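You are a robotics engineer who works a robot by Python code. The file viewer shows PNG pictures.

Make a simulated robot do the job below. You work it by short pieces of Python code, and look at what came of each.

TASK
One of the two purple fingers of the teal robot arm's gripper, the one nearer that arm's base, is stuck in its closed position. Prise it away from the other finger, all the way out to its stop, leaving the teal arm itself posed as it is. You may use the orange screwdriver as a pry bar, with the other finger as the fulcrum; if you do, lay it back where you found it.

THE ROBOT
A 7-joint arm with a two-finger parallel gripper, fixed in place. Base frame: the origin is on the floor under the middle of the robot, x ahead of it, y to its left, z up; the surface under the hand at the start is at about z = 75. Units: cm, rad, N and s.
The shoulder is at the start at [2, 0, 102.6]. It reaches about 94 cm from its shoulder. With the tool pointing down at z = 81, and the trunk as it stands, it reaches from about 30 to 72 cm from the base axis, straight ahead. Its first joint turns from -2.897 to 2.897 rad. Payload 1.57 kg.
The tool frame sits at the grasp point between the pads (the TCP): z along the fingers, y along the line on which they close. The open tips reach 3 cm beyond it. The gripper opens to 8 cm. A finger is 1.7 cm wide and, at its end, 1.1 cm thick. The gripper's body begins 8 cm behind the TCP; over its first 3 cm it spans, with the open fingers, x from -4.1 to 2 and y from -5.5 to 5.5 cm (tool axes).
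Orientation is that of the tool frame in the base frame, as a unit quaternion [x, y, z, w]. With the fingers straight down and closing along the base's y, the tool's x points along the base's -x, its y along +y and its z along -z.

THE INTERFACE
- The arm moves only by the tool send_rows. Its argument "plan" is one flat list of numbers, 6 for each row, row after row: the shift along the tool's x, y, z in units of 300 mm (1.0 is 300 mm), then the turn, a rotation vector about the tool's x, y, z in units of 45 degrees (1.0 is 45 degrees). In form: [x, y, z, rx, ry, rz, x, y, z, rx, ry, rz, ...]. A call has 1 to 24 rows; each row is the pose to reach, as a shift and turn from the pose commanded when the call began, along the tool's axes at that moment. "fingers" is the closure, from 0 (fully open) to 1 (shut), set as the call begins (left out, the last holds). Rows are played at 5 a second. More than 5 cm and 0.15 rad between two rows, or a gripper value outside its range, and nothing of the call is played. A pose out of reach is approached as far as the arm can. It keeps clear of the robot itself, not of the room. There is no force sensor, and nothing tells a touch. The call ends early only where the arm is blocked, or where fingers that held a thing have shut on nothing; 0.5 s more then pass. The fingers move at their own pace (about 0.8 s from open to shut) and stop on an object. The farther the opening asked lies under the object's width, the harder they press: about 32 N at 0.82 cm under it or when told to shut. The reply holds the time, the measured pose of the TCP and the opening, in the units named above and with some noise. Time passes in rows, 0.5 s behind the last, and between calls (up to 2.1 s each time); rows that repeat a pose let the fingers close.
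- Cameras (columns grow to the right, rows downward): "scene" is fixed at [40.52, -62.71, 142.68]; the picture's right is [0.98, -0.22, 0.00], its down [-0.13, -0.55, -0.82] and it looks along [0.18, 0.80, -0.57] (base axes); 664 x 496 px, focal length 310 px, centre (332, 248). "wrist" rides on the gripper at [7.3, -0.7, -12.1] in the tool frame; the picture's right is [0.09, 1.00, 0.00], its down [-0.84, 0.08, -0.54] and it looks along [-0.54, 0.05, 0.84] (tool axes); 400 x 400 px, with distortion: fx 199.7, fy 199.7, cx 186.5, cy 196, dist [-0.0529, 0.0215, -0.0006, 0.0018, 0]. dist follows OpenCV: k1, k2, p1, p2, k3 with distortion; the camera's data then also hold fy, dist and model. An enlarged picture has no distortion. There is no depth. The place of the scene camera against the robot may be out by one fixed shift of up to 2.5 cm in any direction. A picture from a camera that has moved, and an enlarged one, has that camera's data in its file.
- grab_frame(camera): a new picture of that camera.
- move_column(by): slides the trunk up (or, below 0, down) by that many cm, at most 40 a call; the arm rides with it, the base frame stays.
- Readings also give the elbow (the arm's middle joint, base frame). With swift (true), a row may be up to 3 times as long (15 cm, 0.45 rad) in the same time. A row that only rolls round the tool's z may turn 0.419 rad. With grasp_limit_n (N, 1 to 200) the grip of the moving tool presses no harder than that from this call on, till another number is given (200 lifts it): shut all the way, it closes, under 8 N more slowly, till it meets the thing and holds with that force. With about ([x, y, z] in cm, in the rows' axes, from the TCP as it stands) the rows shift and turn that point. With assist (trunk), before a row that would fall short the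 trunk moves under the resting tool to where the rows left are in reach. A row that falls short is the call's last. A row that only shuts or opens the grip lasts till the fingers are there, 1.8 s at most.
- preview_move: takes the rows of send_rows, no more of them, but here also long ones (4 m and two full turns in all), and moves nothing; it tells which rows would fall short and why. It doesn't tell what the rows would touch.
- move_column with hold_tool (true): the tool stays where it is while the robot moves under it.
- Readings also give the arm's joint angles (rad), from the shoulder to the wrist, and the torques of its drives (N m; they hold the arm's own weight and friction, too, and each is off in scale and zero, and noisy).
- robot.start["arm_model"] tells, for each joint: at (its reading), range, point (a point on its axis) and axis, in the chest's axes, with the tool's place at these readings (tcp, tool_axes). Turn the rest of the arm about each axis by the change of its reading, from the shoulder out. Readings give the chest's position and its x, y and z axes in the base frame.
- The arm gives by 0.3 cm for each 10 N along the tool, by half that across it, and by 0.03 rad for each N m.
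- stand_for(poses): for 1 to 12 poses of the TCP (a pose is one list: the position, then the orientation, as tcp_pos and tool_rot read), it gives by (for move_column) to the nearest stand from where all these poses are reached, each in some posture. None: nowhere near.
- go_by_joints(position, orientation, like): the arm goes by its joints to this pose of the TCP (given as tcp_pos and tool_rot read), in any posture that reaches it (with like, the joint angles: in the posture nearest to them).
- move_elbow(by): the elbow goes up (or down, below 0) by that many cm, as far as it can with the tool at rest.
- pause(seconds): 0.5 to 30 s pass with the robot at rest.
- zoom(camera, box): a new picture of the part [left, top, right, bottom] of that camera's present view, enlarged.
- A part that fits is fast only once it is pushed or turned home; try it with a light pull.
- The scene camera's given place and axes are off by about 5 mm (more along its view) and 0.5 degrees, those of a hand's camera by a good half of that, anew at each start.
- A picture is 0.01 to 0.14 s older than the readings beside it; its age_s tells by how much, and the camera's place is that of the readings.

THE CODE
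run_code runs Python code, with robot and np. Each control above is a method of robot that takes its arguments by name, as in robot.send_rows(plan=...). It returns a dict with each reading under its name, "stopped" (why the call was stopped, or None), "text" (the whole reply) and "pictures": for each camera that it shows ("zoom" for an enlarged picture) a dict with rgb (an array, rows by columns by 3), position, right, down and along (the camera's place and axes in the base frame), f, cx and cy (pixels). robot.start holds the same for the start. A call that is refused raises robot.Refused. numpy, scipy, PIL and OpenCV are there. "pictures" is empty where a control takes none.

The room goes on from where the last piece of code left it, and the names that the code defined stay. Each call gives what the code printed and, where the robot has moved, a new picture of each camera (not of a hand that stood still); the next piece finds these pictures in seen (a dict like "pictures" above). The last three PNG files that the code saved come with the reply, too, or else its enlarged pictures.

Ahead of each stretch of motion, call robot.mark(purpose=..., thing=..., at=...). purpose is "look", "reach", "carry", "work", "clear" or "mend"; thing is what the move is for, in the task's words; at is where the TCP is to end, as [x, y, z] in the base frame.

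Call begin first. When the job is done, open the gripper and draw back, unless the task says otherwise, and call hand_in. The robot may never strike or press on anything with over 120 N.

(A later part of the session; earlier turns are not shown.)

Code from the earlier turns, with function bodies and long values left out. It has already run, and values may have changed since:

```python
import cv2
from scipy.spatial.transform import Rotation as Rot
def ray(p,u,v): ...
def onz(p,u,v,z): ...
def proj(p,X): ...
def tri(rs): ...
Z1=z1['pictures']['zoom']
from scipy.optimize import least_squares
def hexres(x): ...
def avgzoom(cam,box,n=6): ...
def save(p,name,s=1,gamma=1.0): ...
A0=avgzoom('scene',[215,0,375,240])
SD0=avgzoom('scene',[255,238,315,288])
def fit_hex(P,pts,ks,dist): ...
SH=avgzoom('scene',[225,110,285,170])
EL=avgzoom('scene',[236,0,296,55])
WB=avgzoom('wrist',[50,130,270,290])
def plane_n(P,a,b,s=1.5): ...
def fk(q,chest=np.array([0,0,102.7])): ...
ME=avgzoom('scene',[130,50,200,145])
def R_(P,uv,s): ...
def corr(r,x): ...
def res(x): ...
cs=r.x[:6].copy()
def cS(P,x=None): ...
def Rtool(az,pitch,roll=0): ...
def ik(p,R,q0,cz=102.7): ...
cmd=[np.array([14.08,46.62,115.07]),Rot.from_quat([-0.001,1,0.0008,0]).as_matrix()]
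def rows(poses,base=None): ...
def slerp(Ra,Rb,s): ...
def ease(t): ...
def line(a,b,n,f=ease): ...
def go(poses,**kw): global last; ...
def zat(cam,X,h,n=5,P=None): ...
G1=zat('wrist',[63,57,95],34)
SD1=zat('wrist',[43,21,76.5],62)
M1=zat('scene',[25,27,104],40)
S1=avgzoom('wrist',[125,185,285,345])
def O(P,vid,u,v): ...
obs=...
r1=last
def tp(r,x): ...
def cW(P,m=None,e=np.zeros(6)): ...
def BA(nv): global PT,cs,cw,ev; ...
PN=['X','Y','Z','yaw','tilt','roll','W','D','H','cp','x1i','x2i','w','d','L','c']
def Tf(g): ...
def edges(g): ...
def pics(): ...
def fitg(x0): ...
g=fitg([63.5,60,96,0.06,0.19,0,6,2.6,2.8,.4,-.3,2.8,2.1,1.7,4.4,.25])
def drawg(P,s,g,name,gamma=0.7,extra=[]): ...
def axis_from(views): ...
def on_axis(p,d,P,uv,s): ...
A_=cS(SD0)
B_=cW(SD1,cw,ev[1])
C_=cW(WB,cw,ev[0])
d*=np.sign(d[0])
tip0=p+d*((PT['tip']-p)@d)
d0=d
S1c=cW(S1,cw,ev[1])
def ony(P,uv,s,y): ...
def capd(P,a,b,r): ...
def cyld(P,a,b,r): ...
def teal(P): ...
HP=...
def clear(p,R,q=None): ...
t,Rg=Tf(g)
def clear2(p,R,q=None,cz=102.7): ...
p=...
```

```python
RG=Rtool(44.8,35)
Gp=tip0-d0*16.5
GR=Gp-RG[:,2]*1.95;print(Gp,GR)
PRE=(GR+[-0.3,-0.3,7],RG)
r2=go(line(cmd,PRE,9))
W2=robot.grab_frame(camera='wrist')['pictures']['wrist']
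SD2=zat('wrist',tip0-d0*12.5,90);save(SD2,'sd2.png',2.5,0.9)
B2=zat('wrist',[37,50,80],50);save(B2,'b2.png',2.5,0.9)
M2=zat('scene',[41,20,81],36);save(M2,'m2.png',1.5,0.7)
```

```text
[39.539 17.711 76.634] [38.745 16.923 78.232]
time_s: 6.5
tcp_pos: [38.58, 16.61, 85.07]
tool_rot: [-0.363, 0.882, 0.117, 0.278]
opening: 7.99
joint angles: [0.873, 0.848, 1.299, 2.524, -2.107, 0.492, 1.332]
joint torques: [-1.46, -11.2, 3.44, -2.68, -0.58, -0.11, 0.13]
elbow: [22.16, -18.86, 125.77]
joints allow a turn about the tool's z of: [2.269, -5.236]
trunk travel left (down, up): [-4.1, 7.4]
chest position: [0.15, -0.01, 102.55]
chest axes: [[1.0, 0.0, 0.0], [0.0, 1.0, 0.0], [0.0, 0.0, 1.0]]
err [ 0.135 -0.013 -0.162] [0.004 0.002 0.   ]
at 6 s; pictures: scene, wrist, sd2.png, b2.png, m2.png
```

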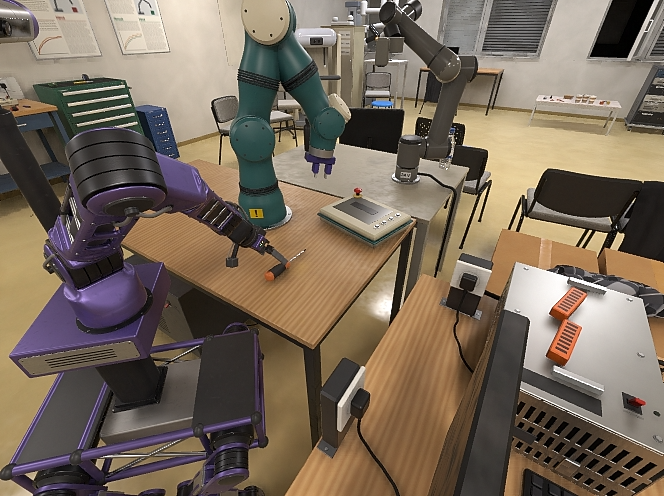

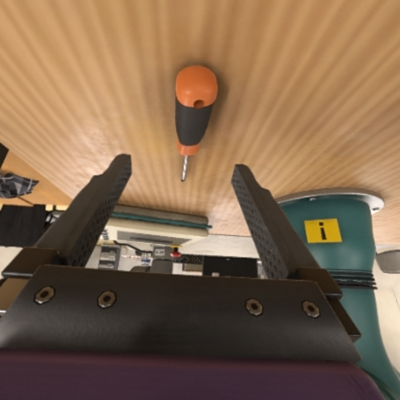

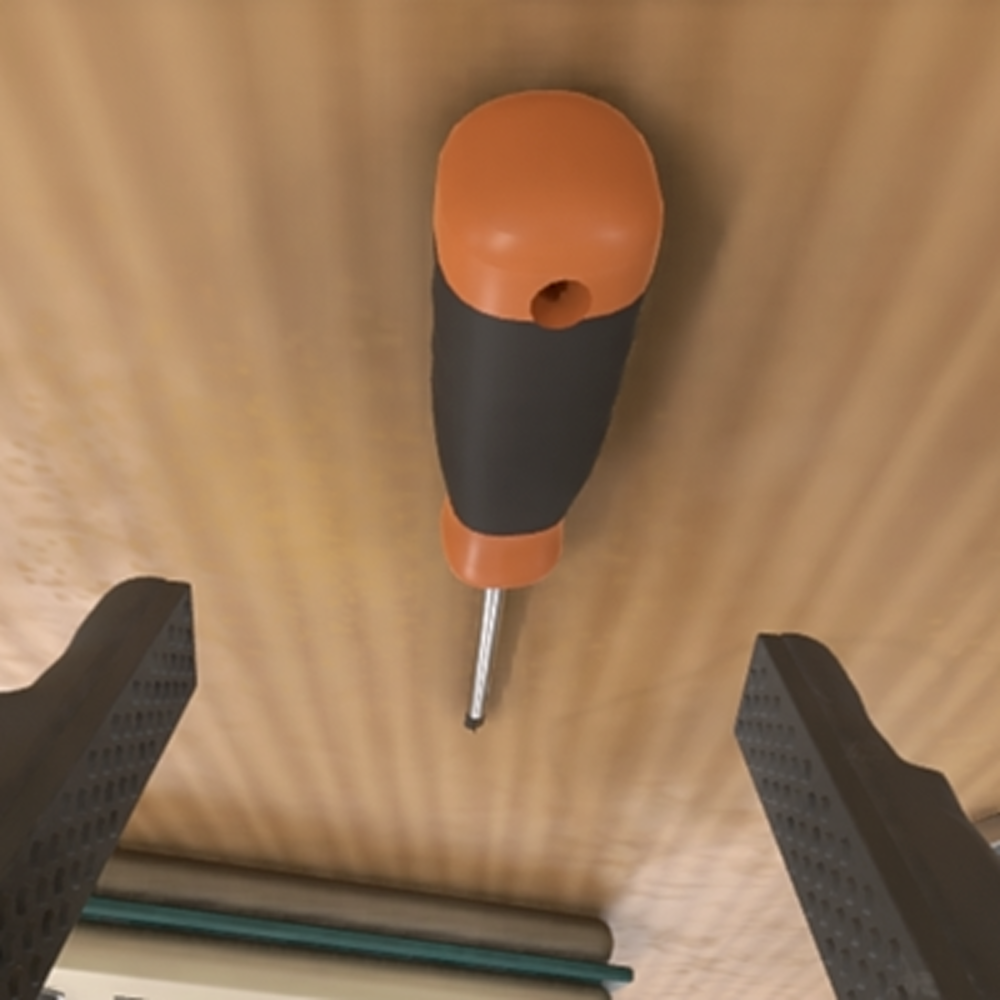

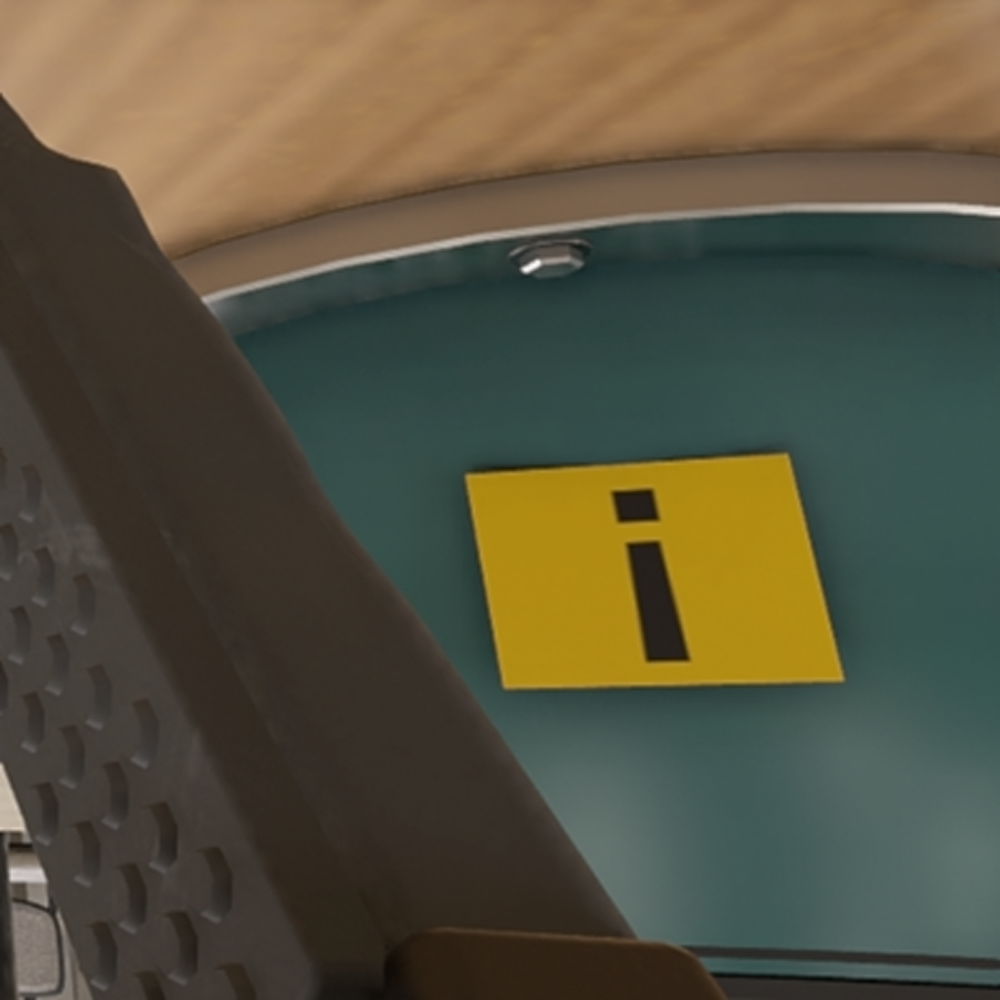

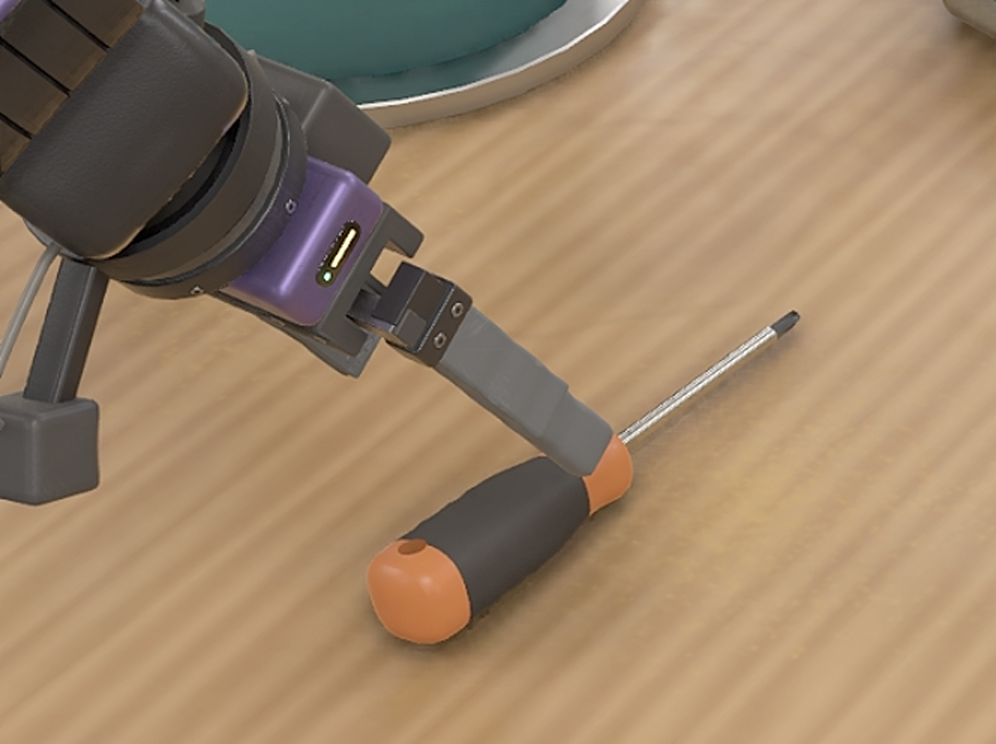

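```python
obs['hole'].append(O(SD2,2,561,304));obs['tip'].append(O(SD2,2,473,729));obs['tipb'].append(O(SD2,2,475,712))
obs['p1'].append(O(SD2,2,633,981))
obs['b1'].append(O(B2,2,552,270));obs['l1'].append(O(B2,2,789,453));obs['l2'].append(O(B2,2,503,689));obs['l3'].append(O(B2,2,844,681));obs['l4'].append(O(B2,2,465,474))
BA(3)
g=fitg([g[k] for k in PN]);print({k:round(float(v),3) for k,v in g.items()})
A_=cS(SD0);B_=cW(SD1,cw,ev[1]);C_=cW(SD2,cw,ev[2])
p,d=axis_from([(A_,1.5,(556,352),(774,194)),(B_,2.5,(550,299),(719,686)),(C_,2.5,(548,205),(474,720))]);d*=np.sign(d[0])
tip0=p+d*((PT['tip']-p)@d);d0=d;print(tip0,d,np.degrees(np.arctan2(d[1],d[0])),np.degrees(np.arcsin(d[2])),tip0-16.5*d)
# finger tip corners in the tool frame, from the wrist picture
Rm=Rot.from_quat(r2['tool_rot']).as_matrix();pm=np.array(r2['tcp_pos'])
for uv,y in [((191,584),-4),((197,686),-4),((757,634),4),((735,732),4)]:
    o,e=R_(cW(SD2),uv,2.5);o=Rm.T@(o-pm);e=Rm.T@e;print(o,o+e*(y-o[1])/e[1])
```

```text
[ 0.071  0.08  -2.006 -0.006  0.003  0.004] [-0.006  0.105  0.389 -0.003 -0.001 -0.001] [[ 0.014 -0.     0.009  0.    -0.003 -0.   ]
 [-0.001 -0.006 -0.005 -0.     0.    -0.   ]
 [ 0.001  0.006 -0.01  -0.001  0.     0.   ]] 13.946374117721593 3.709549438141863
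b1 [35.18  47.107 76.581] [0.147 0.281 0.226]
b2 [26.255 60.163 76.521] [0.165 0.27  0.265]
b3 [48.21  55.871 76.702] [0.177 0.332 0.293]
tip [51.232 29.342 75.577] [0.174 0.297 0.244]
tipb [50.241 28.336 75.679] [0.172 0.295 0.242]
hole [37.456 16.105 78.11 ] [0.171 0.303 0.239]
l1 [32.481 49.327 79.985] [0.145 0.269 0.217]
l2 [37.378 48.139 83.996] [0.14  0.279 0.215]
l3 [32.484 49.299 84.01 ] [0.141 0.279 0.213]
l4 [37.36  48.048 79.995] [0.144 0.287 0.224]
p1 [59.119 49.868 78.403] [0.189 0.313 0.278]
p2 [75.02  23.309 78.331] [0.265 0.33  0.291]
s1 [75.854 32.508 80.942] [0.259 0.338 0.288]
s2 [88.771 40.21  80.921] [0.327 0.377 0.327]
s3 [65.59  49.691 80.934] [0.212 0.329 0.288]
gt1 [60.379 59.039 90.145] [0.199 0.341 0.266]
gt2 [64.648 59.342 89.279] [0.215 0.35  0.276]
7.98255103431782 [ 1.6 -0.3  0.6 -3.2  0.1 -2.   0.8  0.6  0.4  0.1 -0.2  0.3 -1.2  0.3
  1.  -0.4 -0.2  2.6 -0.8 -0.1  0.7 -0.6 -0.1 -6.8 -1.4  0.   0.7  0.3
 -1.1  1.4  0.  -0.2 -1.3 -0.3 -1.5  0.5  1.4  1.8 -0.  -0.3  0.1 -0.3
 -0.7  0.4  1.8  1.4 -0.8 -0.1  0.6  0.4]
{'X': 62.645, 'Y': 60.23, 'Z': 96.519, 'yaw': 0.073, 'tilt': 0.197, 'roll': -0.018, 'W': 6.005, 'D': 2.51, 'H': 2.981, 'cp': 0.393, 'x1i': -0.211, 'x2i': 3.101, 'w': 2.207, 'd': 1.75, 'L': 4.504, 'c': 0.289}
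[51.242 29.334 75.601] [ 0.709  0.702 -0.063] 44.710076557253586 -3.5952222932411204 [39.539 17.749 76.636]
[  7.188  -0.708 -11.789] [ 1.969 -4.     0.79 ]
[  7.188  -0.708 -11.789] [ 0.588 -4.     0.764]
[  7.188  -0.708 -11.789] [0.639 4.    3.972]
[  7.188  -0.708 -11.789] [-1.075  4.     3.877]
at 6 s; pictures: none, as the robot has not moved
```

```python
def tool_from_cam(P):
    A=np.c_[P['right'],P['down'],P['along']];R=A@A_ct.T;U,_,V=np.linalg.svd(R);R=U@V
    return P['position']-R@p_ct,R
# nominal mount from simultaneous readings
Ms=[]
for rr in [robot.start,r1,r2]:
    if 'wrist' in rr['pictures']:
        P=rr['pictures']['wrist'];Rm=Rot.from_quat(rr['tool_rot']).as_matrix()
        Ms.append((Rm.T@(P['position']-rr['tcp_pos']),Rm.T@np.c_[P['right'],P['down'],P['along']]));print(Ms[-1][0])
p_ct=np.mean([m[0] for m in Ms],0);A_ct=np.mean([m[1] for m in Ms],0);print(A_ct)
TP=[tool_from_cam(WB),tool_from_cam(G1),tool_from_cam(SD2)];print([x[0] for x in TP])
hobs={'sc1':[(O(ME,'s',458,461),0),(O(M1,'s',585,303),1),(O(M2,'s',440,341),2)],
'sc2':[(O(ME,'s',487,461),0),(O(M1,'s',602,277),1),(O(M2,'s',458,310),2)],
'led':[(O(ME,'s',429,346),0),(O(M1,'s',468,223),1),(O(M2,'s',327,276),2)],
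'fs':[(O(ME,'s',455,297),0),(O(M1,'s',432,156),1),(O(M2,'s',291,206),2)]}
hk=[(O(ME,'s',604,680),0,[0,4,2.97]),(O(M1,'s',591,411),1,[0,4,2.97]),
(O(SD2,2,191,584),2,[.8,-4,2.97]),(O(SD2,2,197,686),2,[-.8,-4,2.97]),(O(SD2,2,757,634),2,[.8,4,2.97]),(O(SD2,2,735,732),2,[-.8,4,2.97])]
def BA2(verbose=True):
    global cs,cw,ev,PT,HT
    nv=len(TP);names=list(obs);hn=list(hobs)
    X0=[tri([ray(o[0],o[2],o[3]) for o in obs[n]])[0] for n in names]+[[0,-5,-8]]*len(hn)
    def cam(o,x): return cS(o[0],x[:6]) if o[1]=='s' else cW(o[0],x[6:12],x[12+6*o[1]:18+6*o[1]])
    def res(x):
        out=[];X=x[12+6*nv:].reshape(-1,3)
        for n,p in zip(names,X):
            for o in obs[n]: out+=list((proj(cam(o,x),p)-o[2:])/max(0.8,o[0]['f']*0.0005))
        for n,p in zip(hn,X[len(names):]):
            for o,k in hobs[n]: out+=list((proj(cam(o,x),TP[k][0]+TP[k][1]@p)-o[2:])/1.5)
        for o,k,p in hk: out+=list((proj(cam(o,x),TP[k][0]+TP[k][1]@np.array(p))-o[2:])/2)
        return np.r_[out,x[:3]/1.5,x[3:6]/0.007,x[6:9]/[.3,.3,.7],x[9:12]/0.005,x[12:12+6*nv]/np.tile([.04]*3+[.0015]*3,nv)]
    r=least_squares(res,np.r_[np.zeros(12+6*nv),np.ravel(X0)],loss='soft_l1',x_scale='jac')
    cs=r.x[:6];cw=r.x[6:12];ev=r.x[12:12+6*nv].reshape(-1,6);PT=dict(zip(names+hn,r.x[12+6*nv:].reshape(-1,3)))
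    sd=np.sqrt(np.diag(np.linalg.inv(r.jac.T@r.jac)))[12+6*nv:].reshape(-1,3)
    print(cs,cw,ev,r.cost,np.round(r.fun[-(12+6*nv+12+24):],1))
    if verbose:
        for n,s in zip(names+hn,sd):print(n,PT[n],s)
BA2()
g=fitg([g[k] for k in PN]);print({k:round(float(v),3) for k,v in g.items()})
A_=cS(SD0);B_=cW(SD1,cw,ev[1]);C_=cW(SD2,cw,ev[2])
p,d=axis_from([(A_,1.5,(556,352),(774,194)),(B_,2.5,(550,299),(719,686)),(C_,2.5,(548,205),(474,720))]);d*=np.sign(d[0])
tip0=p+d*((PT['tip']-p)@d);d0=d;print(tip0,d,np.degrees(np.arctan2(d[1],d[0])),np.degrees(np.arcsin(d[2])),tip0-16.5*d)
```

```text
[  7.341  -0.661 -11.981]
[[ 0.092 -0.838 -0.539]
 [ 0.996  0.078  0.049]
 [ 0.001 -0.541  0.841]]
[array([ 14.08,  46.65, 115.03]), array([ 27.859,  30.338, 102.026]), array([38.535, 16.427, 85.051])]
[ 0.084  0.413 -1.925 -0.006  0.003  0.004] [ 0.281  0.179  0.75  -0.004 -0.    -0.001] [[ 0.008  0.006  0.012  0.001 -0.002  0.   ]
 [-0.001 -0.013 -0.011 -0.001  0.    -0.001]
 [ 0.004  0.014 -0.002 -0.001  0.     0.   ]] 19.59769790045287 [ 0.1  0.2 -0.4 -0.5  0.2  0.4  0.1  0.2 -0.1 -0.5  0.   0.4  0.3  0.
 -0.3 -0.4  0.2  0.7  0.2  0.1 -0.2 -0.7  0.1  0.8  0.4  1.1 -0.4 -0.
  0.7  0.5  0.7  0.5 -0.4  0.3 -0.7  0.1  0.1  0.3 -1.3 -0.9  0.5  0.5
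  0.9  0.6  1.1 -0.7 -0.1 -0.2  0.2  0.2  0.3  0.4 -1.6  0.1 -0.  -0.3
 -0.3 -0.3  0.1 -0.5  0.1  0.3 -0.  -0.4  0.2  0.1]
b1 [35.183 47.494 76.553] [0.087 0.148 0.133]
b2 [26.266 60.436 76.563] [0.113 0.174 0.183]
b3 [48.225 56.294 76.641] [0.128 0.211 0.193]
tip [51.253 29.792 75.506] [0.105 0.13  0.116]
tipb [50.258 28.785 75.607] [0.102 0.127 0.113]
hole [37.475 16.578 78.034] [0.084 0.11  0.116]
l1 [32.489 49.705 79.953] [0.085 0.133 0.129]
l2 [37.382 48.536 83.955] [0.08  0.141 0.124]
l3 [32.493 49.696 83.965] [0.081 0.144 0.126]
l4 [37.365 48.452 79.953] [0.085 0.149 0.131]
p1 [59.125 50.287 78.343] [0.134 0.182 0.172]
p2 [75.089 23.764 78.249] [0.178 0.17  0.153]
s1 [75.918 32.963 80.847] [0.175 0.187 0.153]
s2 [88.858 40.677 80.83 ] [0.221 0.237 0.189]
s3 [65.618 50.122 80.853] [0.145 0.193 0.178]
gt1 [60.413 59.494 90.07 ] [0.142 0.219 0.171]
gt2 [64.689 59.801 89.198] [0.153 0.227 0.179]
sc1 [ 0.53  -5.937 -7.59 ] [0.089 0.174 0.154]
sc2 [-0.431 -5.91  -7.549] [0.088 0.171 0.153]
led [  0.717  -4.462 -11.164] [0.095 0.178 0.153]
fs [ -0.348  -3.45  -12.56 ] [0.098 0.177 0.152]
9.049871014905483 [ 1.6 -0.3  0.8 -3.   0.  -2.1  0.8  0.7  0.6  0.3 -0.3  0.2 -1.2  0.3
  1.1 -0.3 -0.   2.8 -0.9 -0.1  0.7 -0.5 -0.6 -7.5 -1.3 -0.   0.7  0.3
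 -1.8  0.8  0.1 -0.2 -1.3 -0.3 -1.5  0.5  1.3  1.7 -0.  -0.4  0.2 -0.2
 -0.8  0.3  2.8  1.9 -1.2 -0.4  0.4  0.3]
{'X': 62.68, 'Y': 60.682, 'Z': 96.45, 'yaw': 0.074, 'tilt': 0.197, 'roll': -0.018, 'W': 6.015, 'D': 2.504, 'H': 2.963, 'cp': 0.389, 'x1i': -0.214, 'x2i': 3.107, 'w': 2.208, 'd': 1.745, 'L': 4.501, 'c': 0.285}
[51.26  29.786 75.523] [ 0.709  0.702 -0.063] 44.71101964601636 -3.6189467292360957 [39.558 18.201 76.565]
at 6 s; pictures: none, as the robot has not moved
```

```python
Gp=tip0-d0*16.5
GR=Gp-RG[:,2]*2.05+[-0.08,0.05,0];print(GR)
r=go(line(cmd,(GR,RG),6),fingers=0.25)
r3=go([(GR,RG)],fingers=1.0)
SD3=avgzoom('wrist',[105,105,265,265]);save(SD3,'sd3.png',2.5,0.8)
M3=zat('scene',[41,20,79],36);save(M3,'m3.png',1.5,0.7)
```

```text
[38.644 17.422 78.244]
time_s: 7.9
tcp_pos: [38.63, 17.35, 78.07]
tool_rot: [-0.363, 0.882, 0.117, 0.278]
opening: 5.98
joint angles: [0.764, 1.127, 1.141, 2.498, -2.381, 0.689, 1.401]
joint torques: [-1.12, -12.56, 3.61, -0.9, -0.85, 0.11, 0.2]
elbow: [28.29, -20.7, 116.7]
joints allow a turn about the tool's z of: [2.269, -5.061]
trunk travel left (down, up): [-4.1, 7.4]
chest position: [0.15, -0.01, 102.55]
chest axes: [[1.0, 0.0, 0.0], [0.0, 1.0, 0.0], [0.0, 0.0, 1.0]]
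err [-0.014 -0.072 -0.174] [0.004 0.002 0.   ]
time_s: 8.9
tcp_pos: [38.62, 17.32, 78.05]
tool_rot: [-0.363, 0.882, 0.117, 0.278]
opening: 3.26
joint angles: [0.766, 1.127, 1.141, 2.498, -2.382, 0.691, 1.401]
joint torques: [-2.12, -12.68, 4.06, -0.99, -0.77, -0.01, 0.21]
elbow: [28.29, -20.7, 116.7]
joints allow a turn about the tool's z of: [2.269, -5.061]
trunk travel left (down, up): [-4.1, 7.4]
chest position: [0.15, -0.01, 102.55]
chest axes: [[1.0, 0.0, 0.0], [0.0, 1.0, 0.0], [0.0, 0.0, 1.0]]
err [-0.024 -0.102 -0.194] [0.004 0.002 0.   ]
at 9 s; pictures: scene, wrist, sd3.png, m3.png
```

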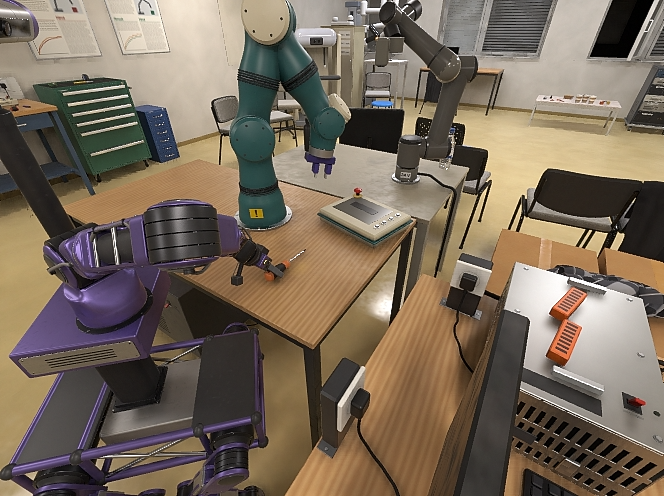

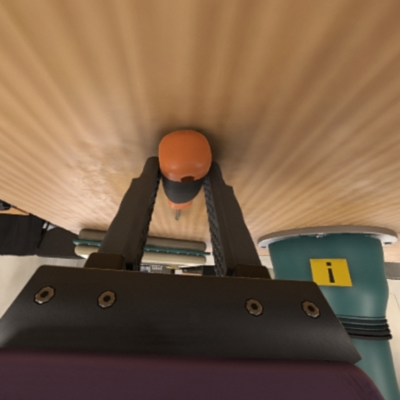

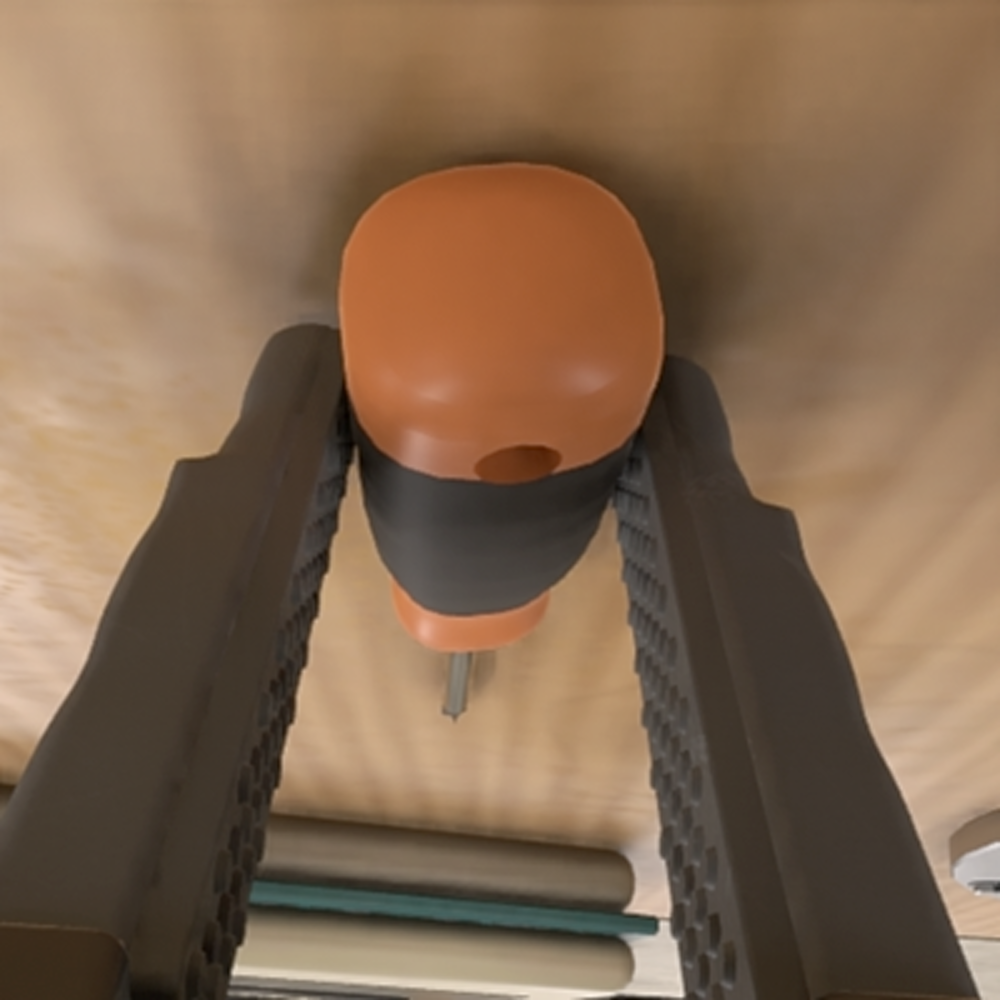

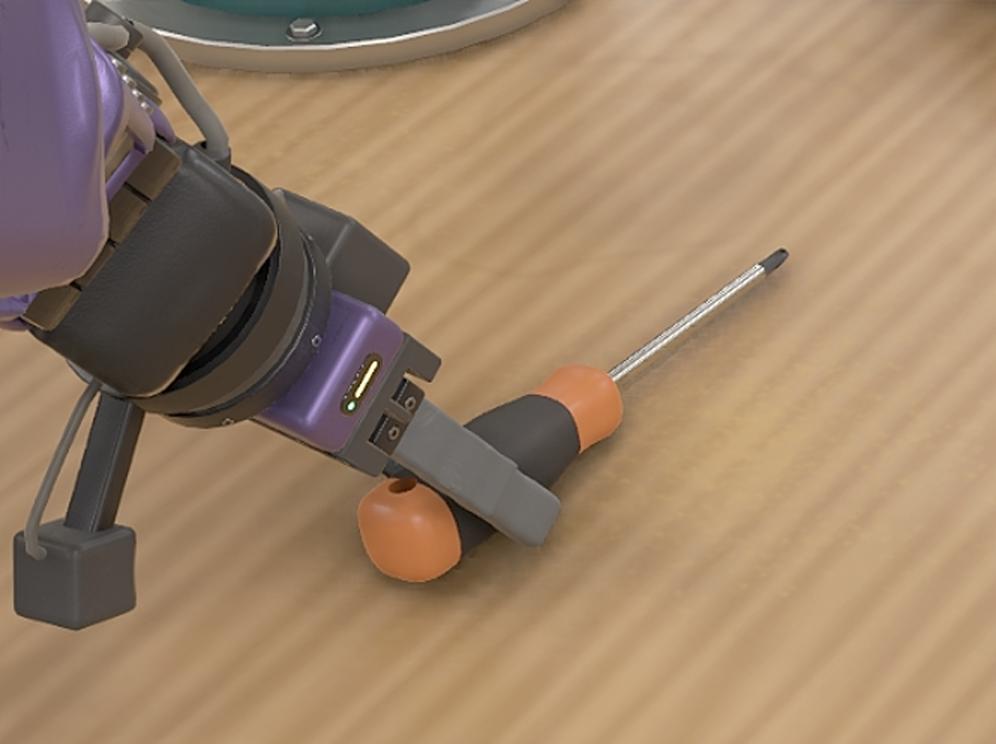

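```python
p3,R3=tool_from_cam(SD3);print(p3)
tp3,e=tri([R_(cS(M3),(786,252),1.5),R_(cW(SD3),(454,718),2.5)]);h3,e2=tri([R_(cS(M3),(402,486),1.5),R_(cW(SD3),(517,464),2.5)])
print(tp3,e,h3,e2)
p3=np.array([38.63,17.33,78.06]);R3=Rot.from_quat(r3['tool_rot']).as_matrix()
tipT=R3.T@(tp3-p3);dT=R3.T@d0;print(tipT,dT,tipT-16.5*dT,R3.T@(h3-p3))
gT=np.array([0,0,0.])+(tipT-16.5*dT);gT[1]=0;dT=(tipT-gT)/np.linalg.norm(tipT-gT)
gg=dict(g);gg['roll']=-0.008
def sdpose(th,up,roll,s,Q):
    # shaft point s cm behind the tip lies at Q (teal frame)
    t,Rg=Tf(gg)
    e=np.array([np.sin(np.radians(th)),np.cos(np.radians(th)),0]);l=np.cross([0,0,1.],e)
    e=e*np.cos(np.radians(up))+np.array([0,0,1.])*np.sin(np.radians(up))
    l=Rot.from_rotvec(e*np.radians(roll)).apply(l)
    F=Rg@np.c_[e,l,np.cross(e,l)]
    yT=np.array([0,1.,0]);yT-=dT*(yT@dT);yT/=np.linalg.norm(yT)
    R=F@np.c_[dT,yT,np.cross(dT,yT)].T
    return t+Rg@np.array(Q,float)-R@(tipT-s*dT),R
PI=sdpose(26,8,22,-4.3,[1.45,0,-2.2]);print(PI[0],PI[1][:,2])
def bez(P,t):
    P=[np.array(p,float) for p in P]
    while len(P)>1:P=[a+(b-a)*t for a,b in zip(P[:-1],P[1:])]
    return P[0]
n=18;eI=PI[1]@dT
carry=[(bez([GR,GR+[0,0,12],PI[0]-eI*8,PI[0]],ease((i+1)/n)),slerp(RG,PI[1],ease(np.clip(((i+1)/n-.15)/.75,0,1)))) for i in range(n)]
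print(np.round([np.linalg.norm(a[0]-b[0]) for a,b in zip(carry[1:],carry)],1))
for p,R in carry[::2]:print(p,p+R@tipT,clear2(p,R))
fut=[sdpose(27,8,24,2.5,[1.45,0,-2.2]),sdpose(35,8,27,5.8,[1.45,0,-2.2]),sdpose(48,8,35,5.3,[.7,0,-2.2]),sdpose(62,8,42,4.7,[0,0,-2.2])]
for p,R in fut:print(p,np.linalg.norm(p-22.5*R[:,2]-[2,0,102.7]),clear2(p,R))
print(robot.preview_move(plan=rows(carry+fut))['text'])
```

```text
[38.616 17.422 78.154]
[51.236 29.921 75.519] [0.09262946904002771, 0.09262946904004257] [37.467 16.575 78.064] [0.07339162168340015, 0.07339162168338995]
[-13.117   0.033  12.323] [-0.78  -0.002  0.625] [-0.242  0.07   2.003] [ 1.109  0.284 -0.783]
[55.785 39.894 94.214] [-0.128  0.762 -0.634]
[0.9 1.3 1.7 2.1 2.4 2.7 3.  3.2 3.3 3.2 2.9 2.5 2.1 1.6 1.1 0.6 0.2]
[38.647 17.426 78.563] [51.263 30.001 75.992] [(28.5, 'col', 'fing'), (32.0, 'sh', 'body')]
[38.865 17.661 80.775] [51.473 30.245 78.203] [(28.2, 'col', 'fing'), (30.9, 'sh', 'body')]
[39.977 18.88  84.174] [52.141 31.894 81.611] [(27.0, 'col', 'fing'), (28.9, 'sh', 'body')]
[42.459 21.671 87.696] [53.636 35.562 85.241] [(24.4, 'col', 'fing'), (26.2, 'sh', 'body')]
[46.061 25.892 90.595] [55.902 40.809 88.461] [(20.8, 'col', 'fing'), (22.7, 'sh', 'fing')]
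[49.911 30.707 92.556] [58.318 46.541 90.964] [(17.5, 'col', 'fing'), (18.5, 'sh', 'fing')]
[53.04  35.049 93.63 ] [60.201 51.533 92.667] [(15.3, 'col', 'fing'), (15.8, 'sh', 'fing')]
[54.931 38.137 94.079] [61.308 54.959 93.588] [(14.1, 'col', 'fing'), (14.6, 'sh', 'fing')]
[55.7   39.695 94.204] [61.932 56.574 93.806] [(13.5, 'col', 'fing'), (14.3, 'sh', 'fing')]
[58.189 46.242 94.538] 66.17781893059797 [(8.0, 'palm', 'fing'), (8.8, 'wr', 'body')]
[58.034 49.93  94.921] 66.10791544452292 [(4.2, 'palm', 'fing'), (5.4, 'wr', 'body')]
[54.815 50.968 95.362] 61.389050546887994 [(3.9, 'palm', 'fing'), (6.5, 'sh', 'body')]
[51.611 52.762 95.763] 56.99544333781981 [(2.3, 'sh', 'body'), (4.3, 'palm', 'fing')]
every row is in reach
at 9 s; pictures: scene, wrist
```

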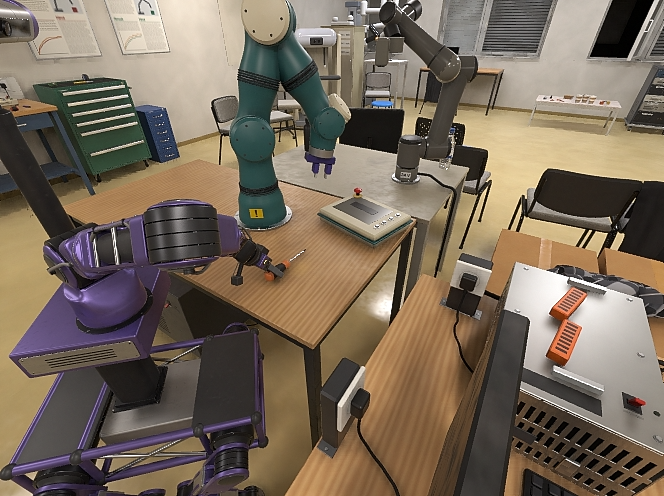

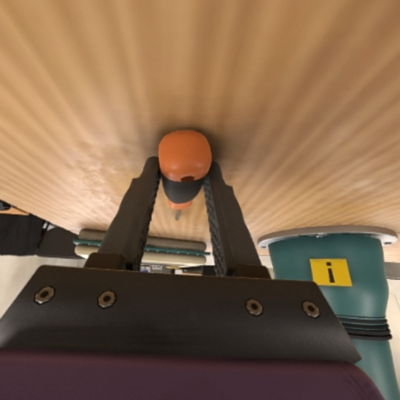

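```python
robot.mark(purpose='carry',thing='orange screwdriver',at=[float(v) for v in PI[0]])
r4=go(carry)
G4=avgzoom('wrist',[125,160,235,270]);save(G4,'g4.png',2.5,0.7)
GS4=avgzoom('scene',[297,143,345,183]);save(GS4,'gs4.png',1.5,0.6)
M4=zat('scene',[57,42,98],40);save(M4,'m4.png',1.5,0.7)
```

```text
time_s: 13.0
tcp_pos: [55.79, 39.79, 94.12]
tool_rot: [-0.427, 0.797, 0.406, 0.136]
opening: 3.26
joint angles: [0.251, 1.44, 1.552, 1.279, -0.778, 0.958, -0.166]
joint torques: [-2.25, -22.05, 6.39, -1.92, 0.52, -0.41, 0.17]
elbow: [37.21, -5.1, 107.0]
joints allow a turn about the tool's z of: [4.014, -2.967]
trunk travel left (down, up): [-4.1, 7.4]
chest position: [-0.1, 0.11, 102.66]
chest axes: [[1.0, 0.0, 0.0], [0.0, 1.0, -0.0001], [0.0, 0.0001, 1.0]]
err [ 0.005 -0.104 -0.094] [0.    0.003 0.   ]
at 13 s; pictures: scene, wrist, g4.png, gs4.png, m4.png
```

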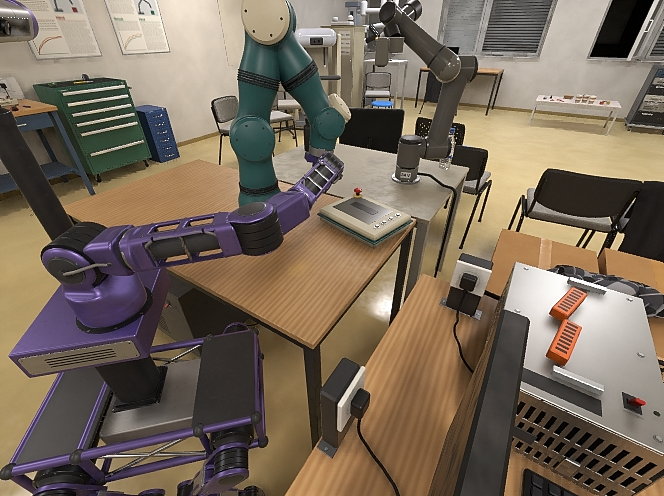

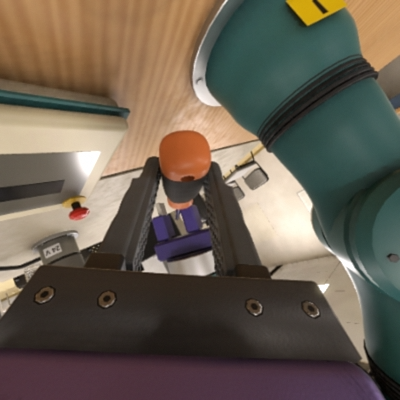

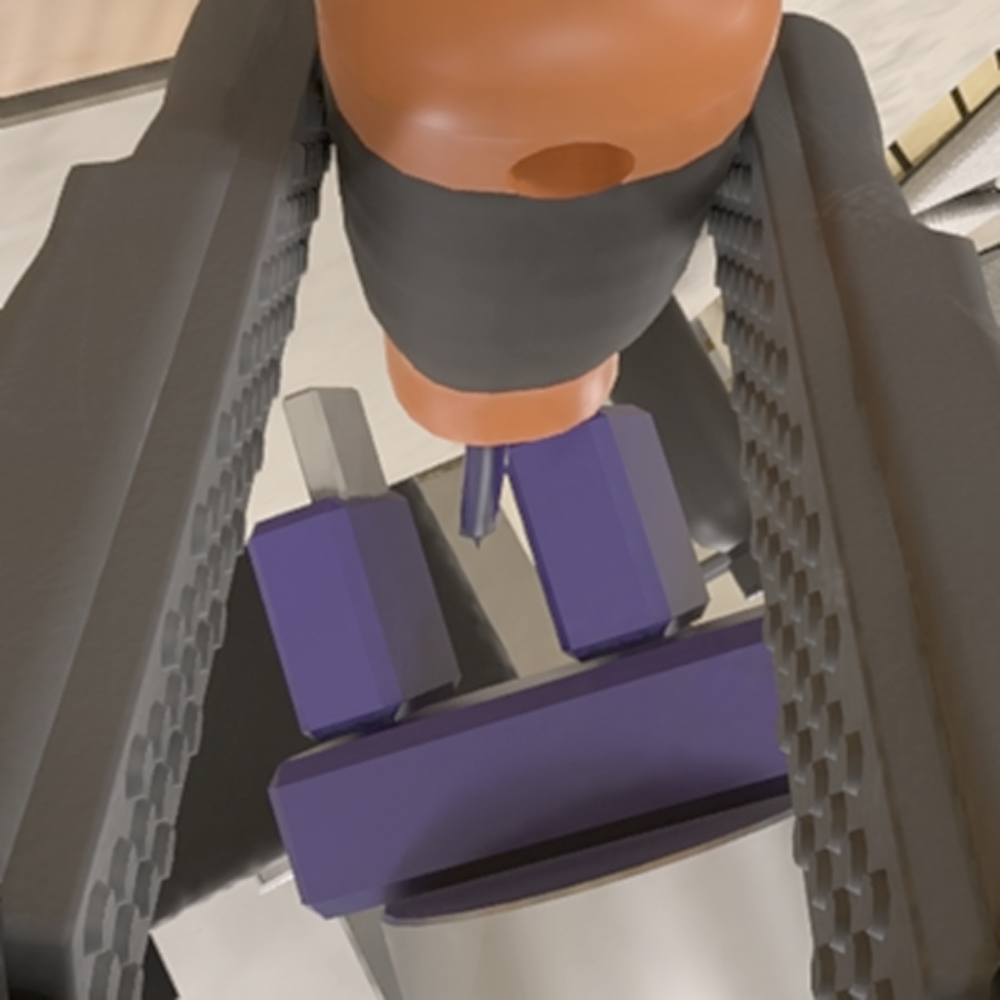

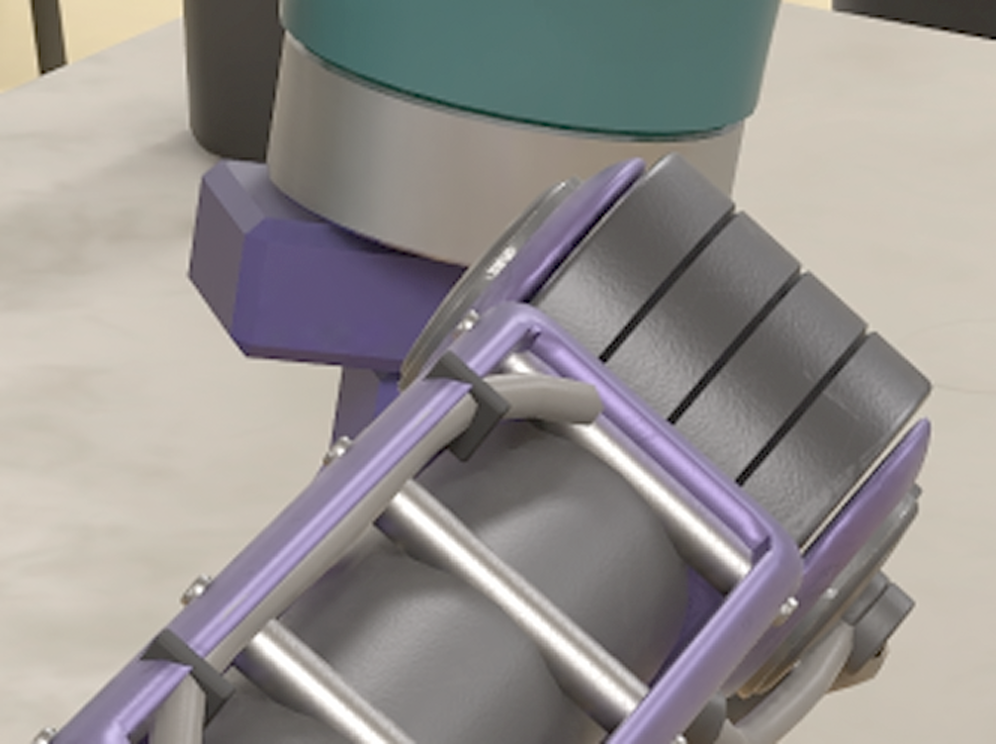

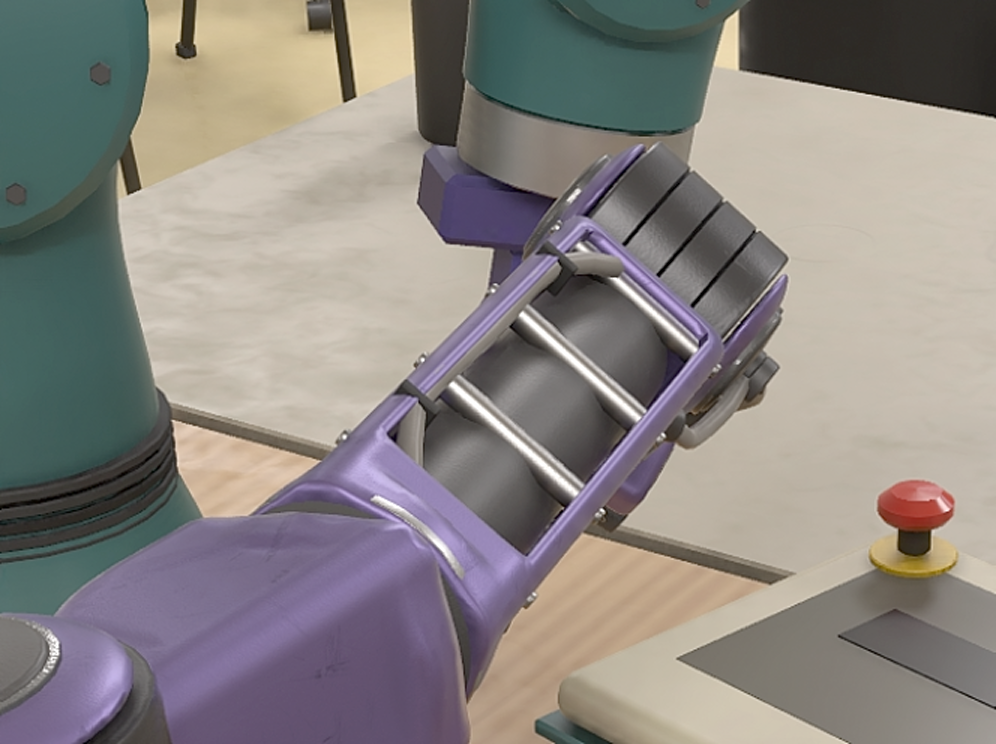

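```python
gg.update(W=6,D=2.5,H=3,cp=.4,x1i=-.2,x2i=3.1,w=2.2,d=1.75,L=4.5,c=.3)
def E(name,g):
    W,D,H,cp,x1i,x2i,w,d,L,c=[g[k] for k in PN[6:]];x1o=x1i-w;x2o=x2i+w
    V=lambda x,y:((x,y,-L+c),(x,y,-c))
    return {'2of':V(x2o-c,-d),'2if':V(x2i+c,-d),'2in':V(x2i,-d+c),'2ib':V(x2i,d-c),'1in':V(x1i,-d+c),'1if':V(x1i-c,-d),'1of':V(x1o+c,-d),'1on':V(x1o,-d+c),'1ob':V(x1o,d-c),'2on':V(x2o,-d+c),
     '2ibb':V(x2i+c,d),'1obb':V(x1o+c,d),
     'pb':((W-cp,-D,cp),(-W+cp,-D,cp)),'pb0':((W-cp,-D+cp,0),(-W+cp,-D+cp,0)),'pt':((W-cp,-D,H-cp),(-W+cp,-D,H-cp)),'pr':((W,-D+cp,cp),(W,-D+cp,H-cp)),'prf':((W-cp,-D,cp),(W-cp,-D,H-cp)),
     'plf':((-W+cp,-D,cp),(-W+cp,-D,H-cp)),'pl':((-W,-D+cp,cp),(-W,-D+cp,H-cp)),
     '2b':((x2i+c,-d,-L+c),(x2o-c,-d,-L+c)),'2t':((x2i+c,-d,-c),(x2o-c,-d,-c)),'1t':((x1o+c,-d,-c),(x1i-c,-d,-c)),'2st':((x2i,-d+c,-c),(x2i,d-c,-c)),'1st':((x1o,-d+c,-c),(x1o,d-c,-c)),'2sb':((x2i,-d+c,-L+c),(x2i,d-c,-L+c)),'1sb':((x1o,-d+c,-L+c),(x1o,d-c,-L+c))}[name]
ALL=['2of','2if','2in','2ib','1in','1if','1of','1on','1ob','pb','pb0','pt','pr','2b','2t','1t','2st','1st','2sb','1sb','plf','pl']
def draw2(P,s,g,name,gamma=0.7,extra=[]):
    im=cv2.resize((255*(P['rgb']/255.)**gamma).astype(np.uint8),None,fx=s,fy=s,interpolation=cv2.INTER_CUBIC);t,R=Tf(g)
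    for k in ALL:
        A,B=[proj(P,t+R@np.array(p))*s for p in E(k,g)];cv2.line(im,tuple(np.int32(np.round(A))),tuple(np.int32(np.round(B))),(255,255,0),1,cv2.LINE_AA)
    for e in extra:
        A,B=[proj(P,p)*s for p in e];cv2.line(im,tuple(np.int32(A)),tuple(np.int32(B)),(255,0,0),1,cv2.LINE_AA)
    save(im,name)
def fitv(P,s,L,g0,free=('X','Y','Z','yaw','tilt','roll'),sig=dict(X=.5,Y=.5,Z=.5,yaw=.007,tilt=.007,roll=.01,x1i=5)):
    def res(x):
        g=dict(g0);g.update(zip(free,x));t,R=Tf(g);out=[]
        for k,a,b in L:
            A,B=[proj(P,t+R@np.array(p))*s for p in E(k,g)];n=np.array([A[1]-B[1],B[0]-A[0]]);n/=np.linalg.norm(n)
            out+=[(np.array(a)-A)@n/1.5,(np.array(b)-A)@n/1.5]
        return np.r_[out,[(v-g0[k])/sig[k] for k,v in zip(free,x)]]
    r=least_squares(res,[g0[k] for k in free],loss='soft_l1');g=dict(g0);g.update(zip(free,r.x));print(np.round(r.fun,1),{k:round(float(g[k]),3) for k in free});return g
G4c=cW(G4);p4,R4=tool_from_cam(G4);print(p4,cmd[0])
L4=[('2on',(249,545),(301,725)),('2in',(344,507),(402,701)),('2ib',(408,503),(459,680)),('1in',(507,475),(561,648)),('1on',(627,420),(690,610)),('1ob',(651,417),(707,595)),('pb',(280,787),(760,642)),('pb0',(288,761),(760,617)),('pr',(269,790),(300,897)),('pt',(420,876),(785,756)),('2b',(255,538),(328,511)),('2st',(403,701),(459,681)),('1t',(570,648),(664,621))]
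g4=fitv(G4c,2.5,L4,gg)
draw2(G4c,2.5,g4,'g4o.png',extra=[(p4+R4@tipT,p4+R4@(tipT-dT*10))])
t,Rg=Tf(g4);print('tip in teal frame',Rg.T@(p4+R4@tipT-t),Rg.T@R4@dT,proj(G4c,p4+R4@tipT)*2.5)
t,Rg=Tf(gg);print('planned',Rg.T@(cmd[0]+cmd[1]@tipT-t),Rg.T@cmd[1]@dT)
```

```text
[55.817 39.787 94.269] [55.785 39.894 94.214]
[ -0.6   0.2   1.    1.7  -1.2   1.2   0.1   0.8 -11.1 -11.5  -0.4   1.6
   0.2   1.7   0.6   2.5  -0.4  -0.2   1.5  -9.   -1.   -0.3  -2.9  -0.7
   3.5   1.9  -0.5  -0.2  -0.1  -1.   -0.   -0.5] {'X': 62.446, 'Y': 60.603, 'Z': 96.378, 'yaw': 0.067, 'tilt': 0.197, 'roll': -0.013}
tip in teal frame [-0.122 -3.884 -2.624] [0.43  0.891 0.143] [475.187 544.334]
planned [-0.417 -3.827 -2.798] [0.434 0.89  0.139]
at 13 s; pictures: g4o.png
```

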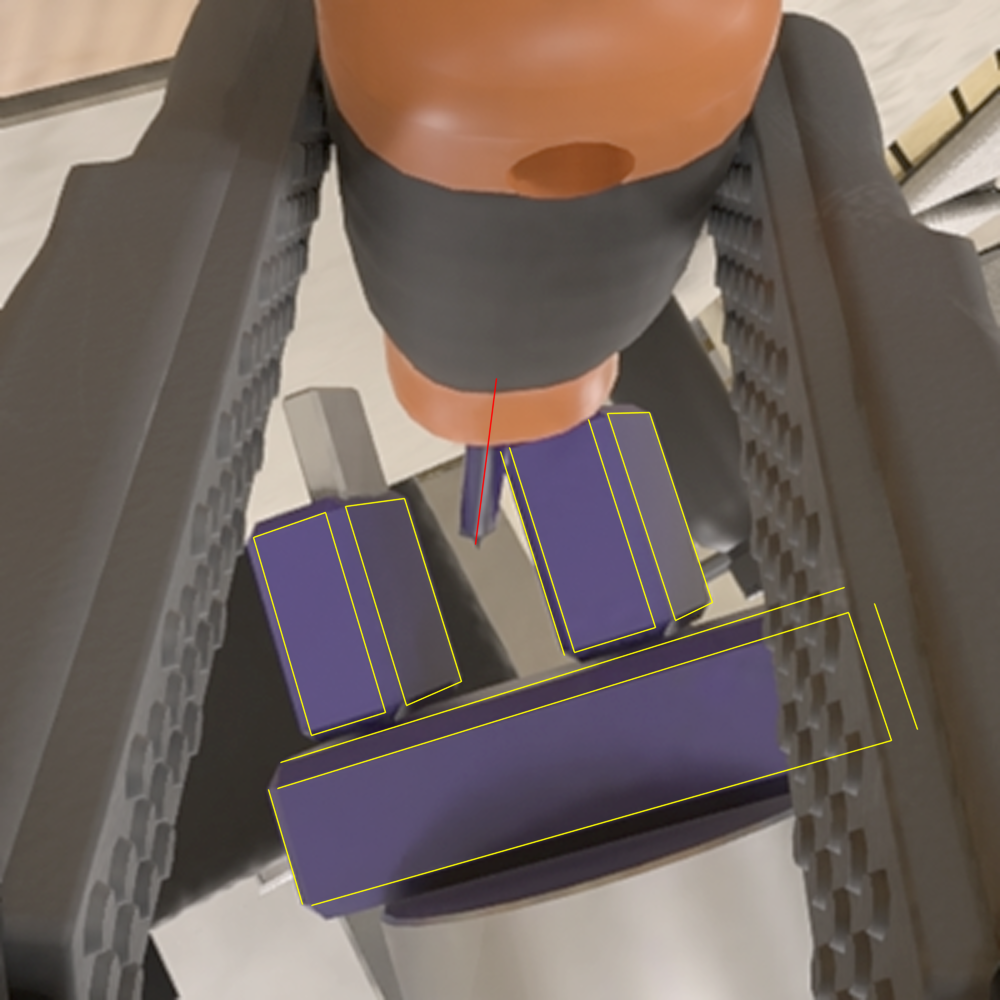

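```python
gg=dict(g4)
for k,v in zip('XYZ',cmd[0]-p4): gg[k]+=v
REF=avgzoom('scene',[300,100,356,156],8)
def teal_shift():
    P=avgzoom('scene',[300,100,356,156],4);out=[]
    for uv in [(348,20),(417,32),(438,103),(303,82)]:
        o,d=ray(Z1,*uv);u,v=np.int32(proj(REF,o+d*100))
        a=cv2.cvtColor(REF['rgb'],cv2.COLOR_RGB2GRAY)[v-14:v+15,u-14:u+15];b=cv2.cvtColor(P['rgb'],cv2.COLOR_RGB2GRAY)[v-44:v+45,u-44:u+45]
        m=cv2.matchTemplate(b,a,cv2.TM_CCOEFF_NORMED);j,i=np.unravel_index(m.argmax(),m.shape);out.append((int(i-30),int(j-30),round(float(m.max()),2)))
    print('teal wrist shift px (1px=0.04cm)',out)
def prypose(u,s1=8.35,rad=0.25,z1=-2.75,dth=0):
    P1=np.array([-0.2-u,-1.75]);P2=np.array([3.1,1.75]);v=P2-P1;a=np.linalg.norm(v)
    th=np.arctan2(v[0],v[1])-np.arcsin(2*rad/a)
    Q=P1+rad*np.array([np.cos(th),-np.sin(th)])
    return sdpose(np.degrees(th)+dth,8,30+np.clip(u,0,3.2)*4.5,s1,[Q[0],Q[1],z1])
ins=[]
for s,th,ro in [(-3.7,26,22.5),(-2.2,26,23.5),(-0.4,26,25),(1.4,26,26),(3.0,27,27.5),(4.4,29,28.5),(5.4,32,29.5),(5.9,35,30)]:
    ins.append(sdpose(th,8,ro,s,[1.45,0,-2.4]))
ins+=[prypose(u) for u in (0,.25,.5,.75,1.0,1.2)]
for p,R in ins[-7:]+[prypose(u) for u in(2,2.9,3.5,4)]:print(p,round(np.linalg.norm(p-22.5*R[:,2]-[2,0,102.7]),1),clear2(p,R))
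robot.mark(purpose='work',thing='stuck purple finger of the teal arm',at=[float(v) for v in prypose(3.3)[0]])
r5=go(ins)
teal_shift()
G5=avgzoom('wrist',[115,145,255,285]);save(G5,'g5.png',2.5,0.7)
GS5=avgzoom('scene',[285,135,355,205]);save(GS5,'gs5.png',1.5,0.6)
```

```text
[57.769 50.027 94.604] 66.1 [(4.3, 'palm', 'fing'), (5.5, 'wr', 'body')]
[57.359 50.297 94.669] 65.3 [(4.1, 'palm', 'fing'), (5.5, 'wr', 'body')]
[56.796 50.457 94.762] 64.5 [(4.0, 'palm', 'fing'), (5.6, 'wr', 'body')]
[56.262 50.616 94.849] 63.6 [(4.0, 'palm', 'fing'), (5.8, 'wr', 'body')]
[55.752 50.772 94.93 ] 62.9 [(3.9, 'palm', 'fing'), (6.0, 'wr', 'body')]
[55.266 50.923 95.007] 62.2 [(4.0, 'palm', 'fing'), (6.3, 'wr', 'body')]
[54.893 51.04  95.065] 61.6 [(4.0, 'palm', 'fing'), (6.4, 'wr', 'body')]
[53.513 51.473 95.272] 59.7 [(4.2, 'palm', 'fing'), (5.2, 'sh', 'body')]
[52.132 51.883 95.469] 57.8 [(3.8, 'sh', 'body'), (4.7, 'palm', 'fing')]
[51.271 52.133 95.609] 56.7 [(2.8, 'sh', 'body'), (4.5, 'col', 'fing')]
[50.581 52.334 95.74 ] 56.0 [(2.0, 'sh', 'body'), (3.9, 'col', 'fing')]
time_s: 16.2
tcp_pos: [54.91, 51.16, 94.99]
tool_rot: [-0.236, 0.858, 0.433, 0.144]
opening: 3.26
joint angles: [0.049, 1.339, 1.396, 1.258, -0.81, 0.62, 0.372]
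joint torques: [-2.83, -22.74, 6.79, -2.35, 0.52, -0.58, 0.35]
elbow: [37.31, 1.87, 110.19]
joints allow a turn about the tool's z of: [3.665, -3.491]
trunk travel left (down, up): [-4.1, 7.4]
chest position: [0.1, 0.0, 102.7]
chest axes: [[1.0, 0.0, -0.0002], [0.0, 1.0, -0.0001], [0.0002, 0.0001, 1.0]]
err [ 0.017  0.12  -0.075] [ 0.001 -0.002  0.005]
teal wrist shift px (1px=0.04cm) [(0, 0, 1.0), (0, 0, 1.0), (0, 0, 0.99), (0, 0, 0.99)]
at 16 s; pictures: scene, wrist, g5.png, gs5.png
```

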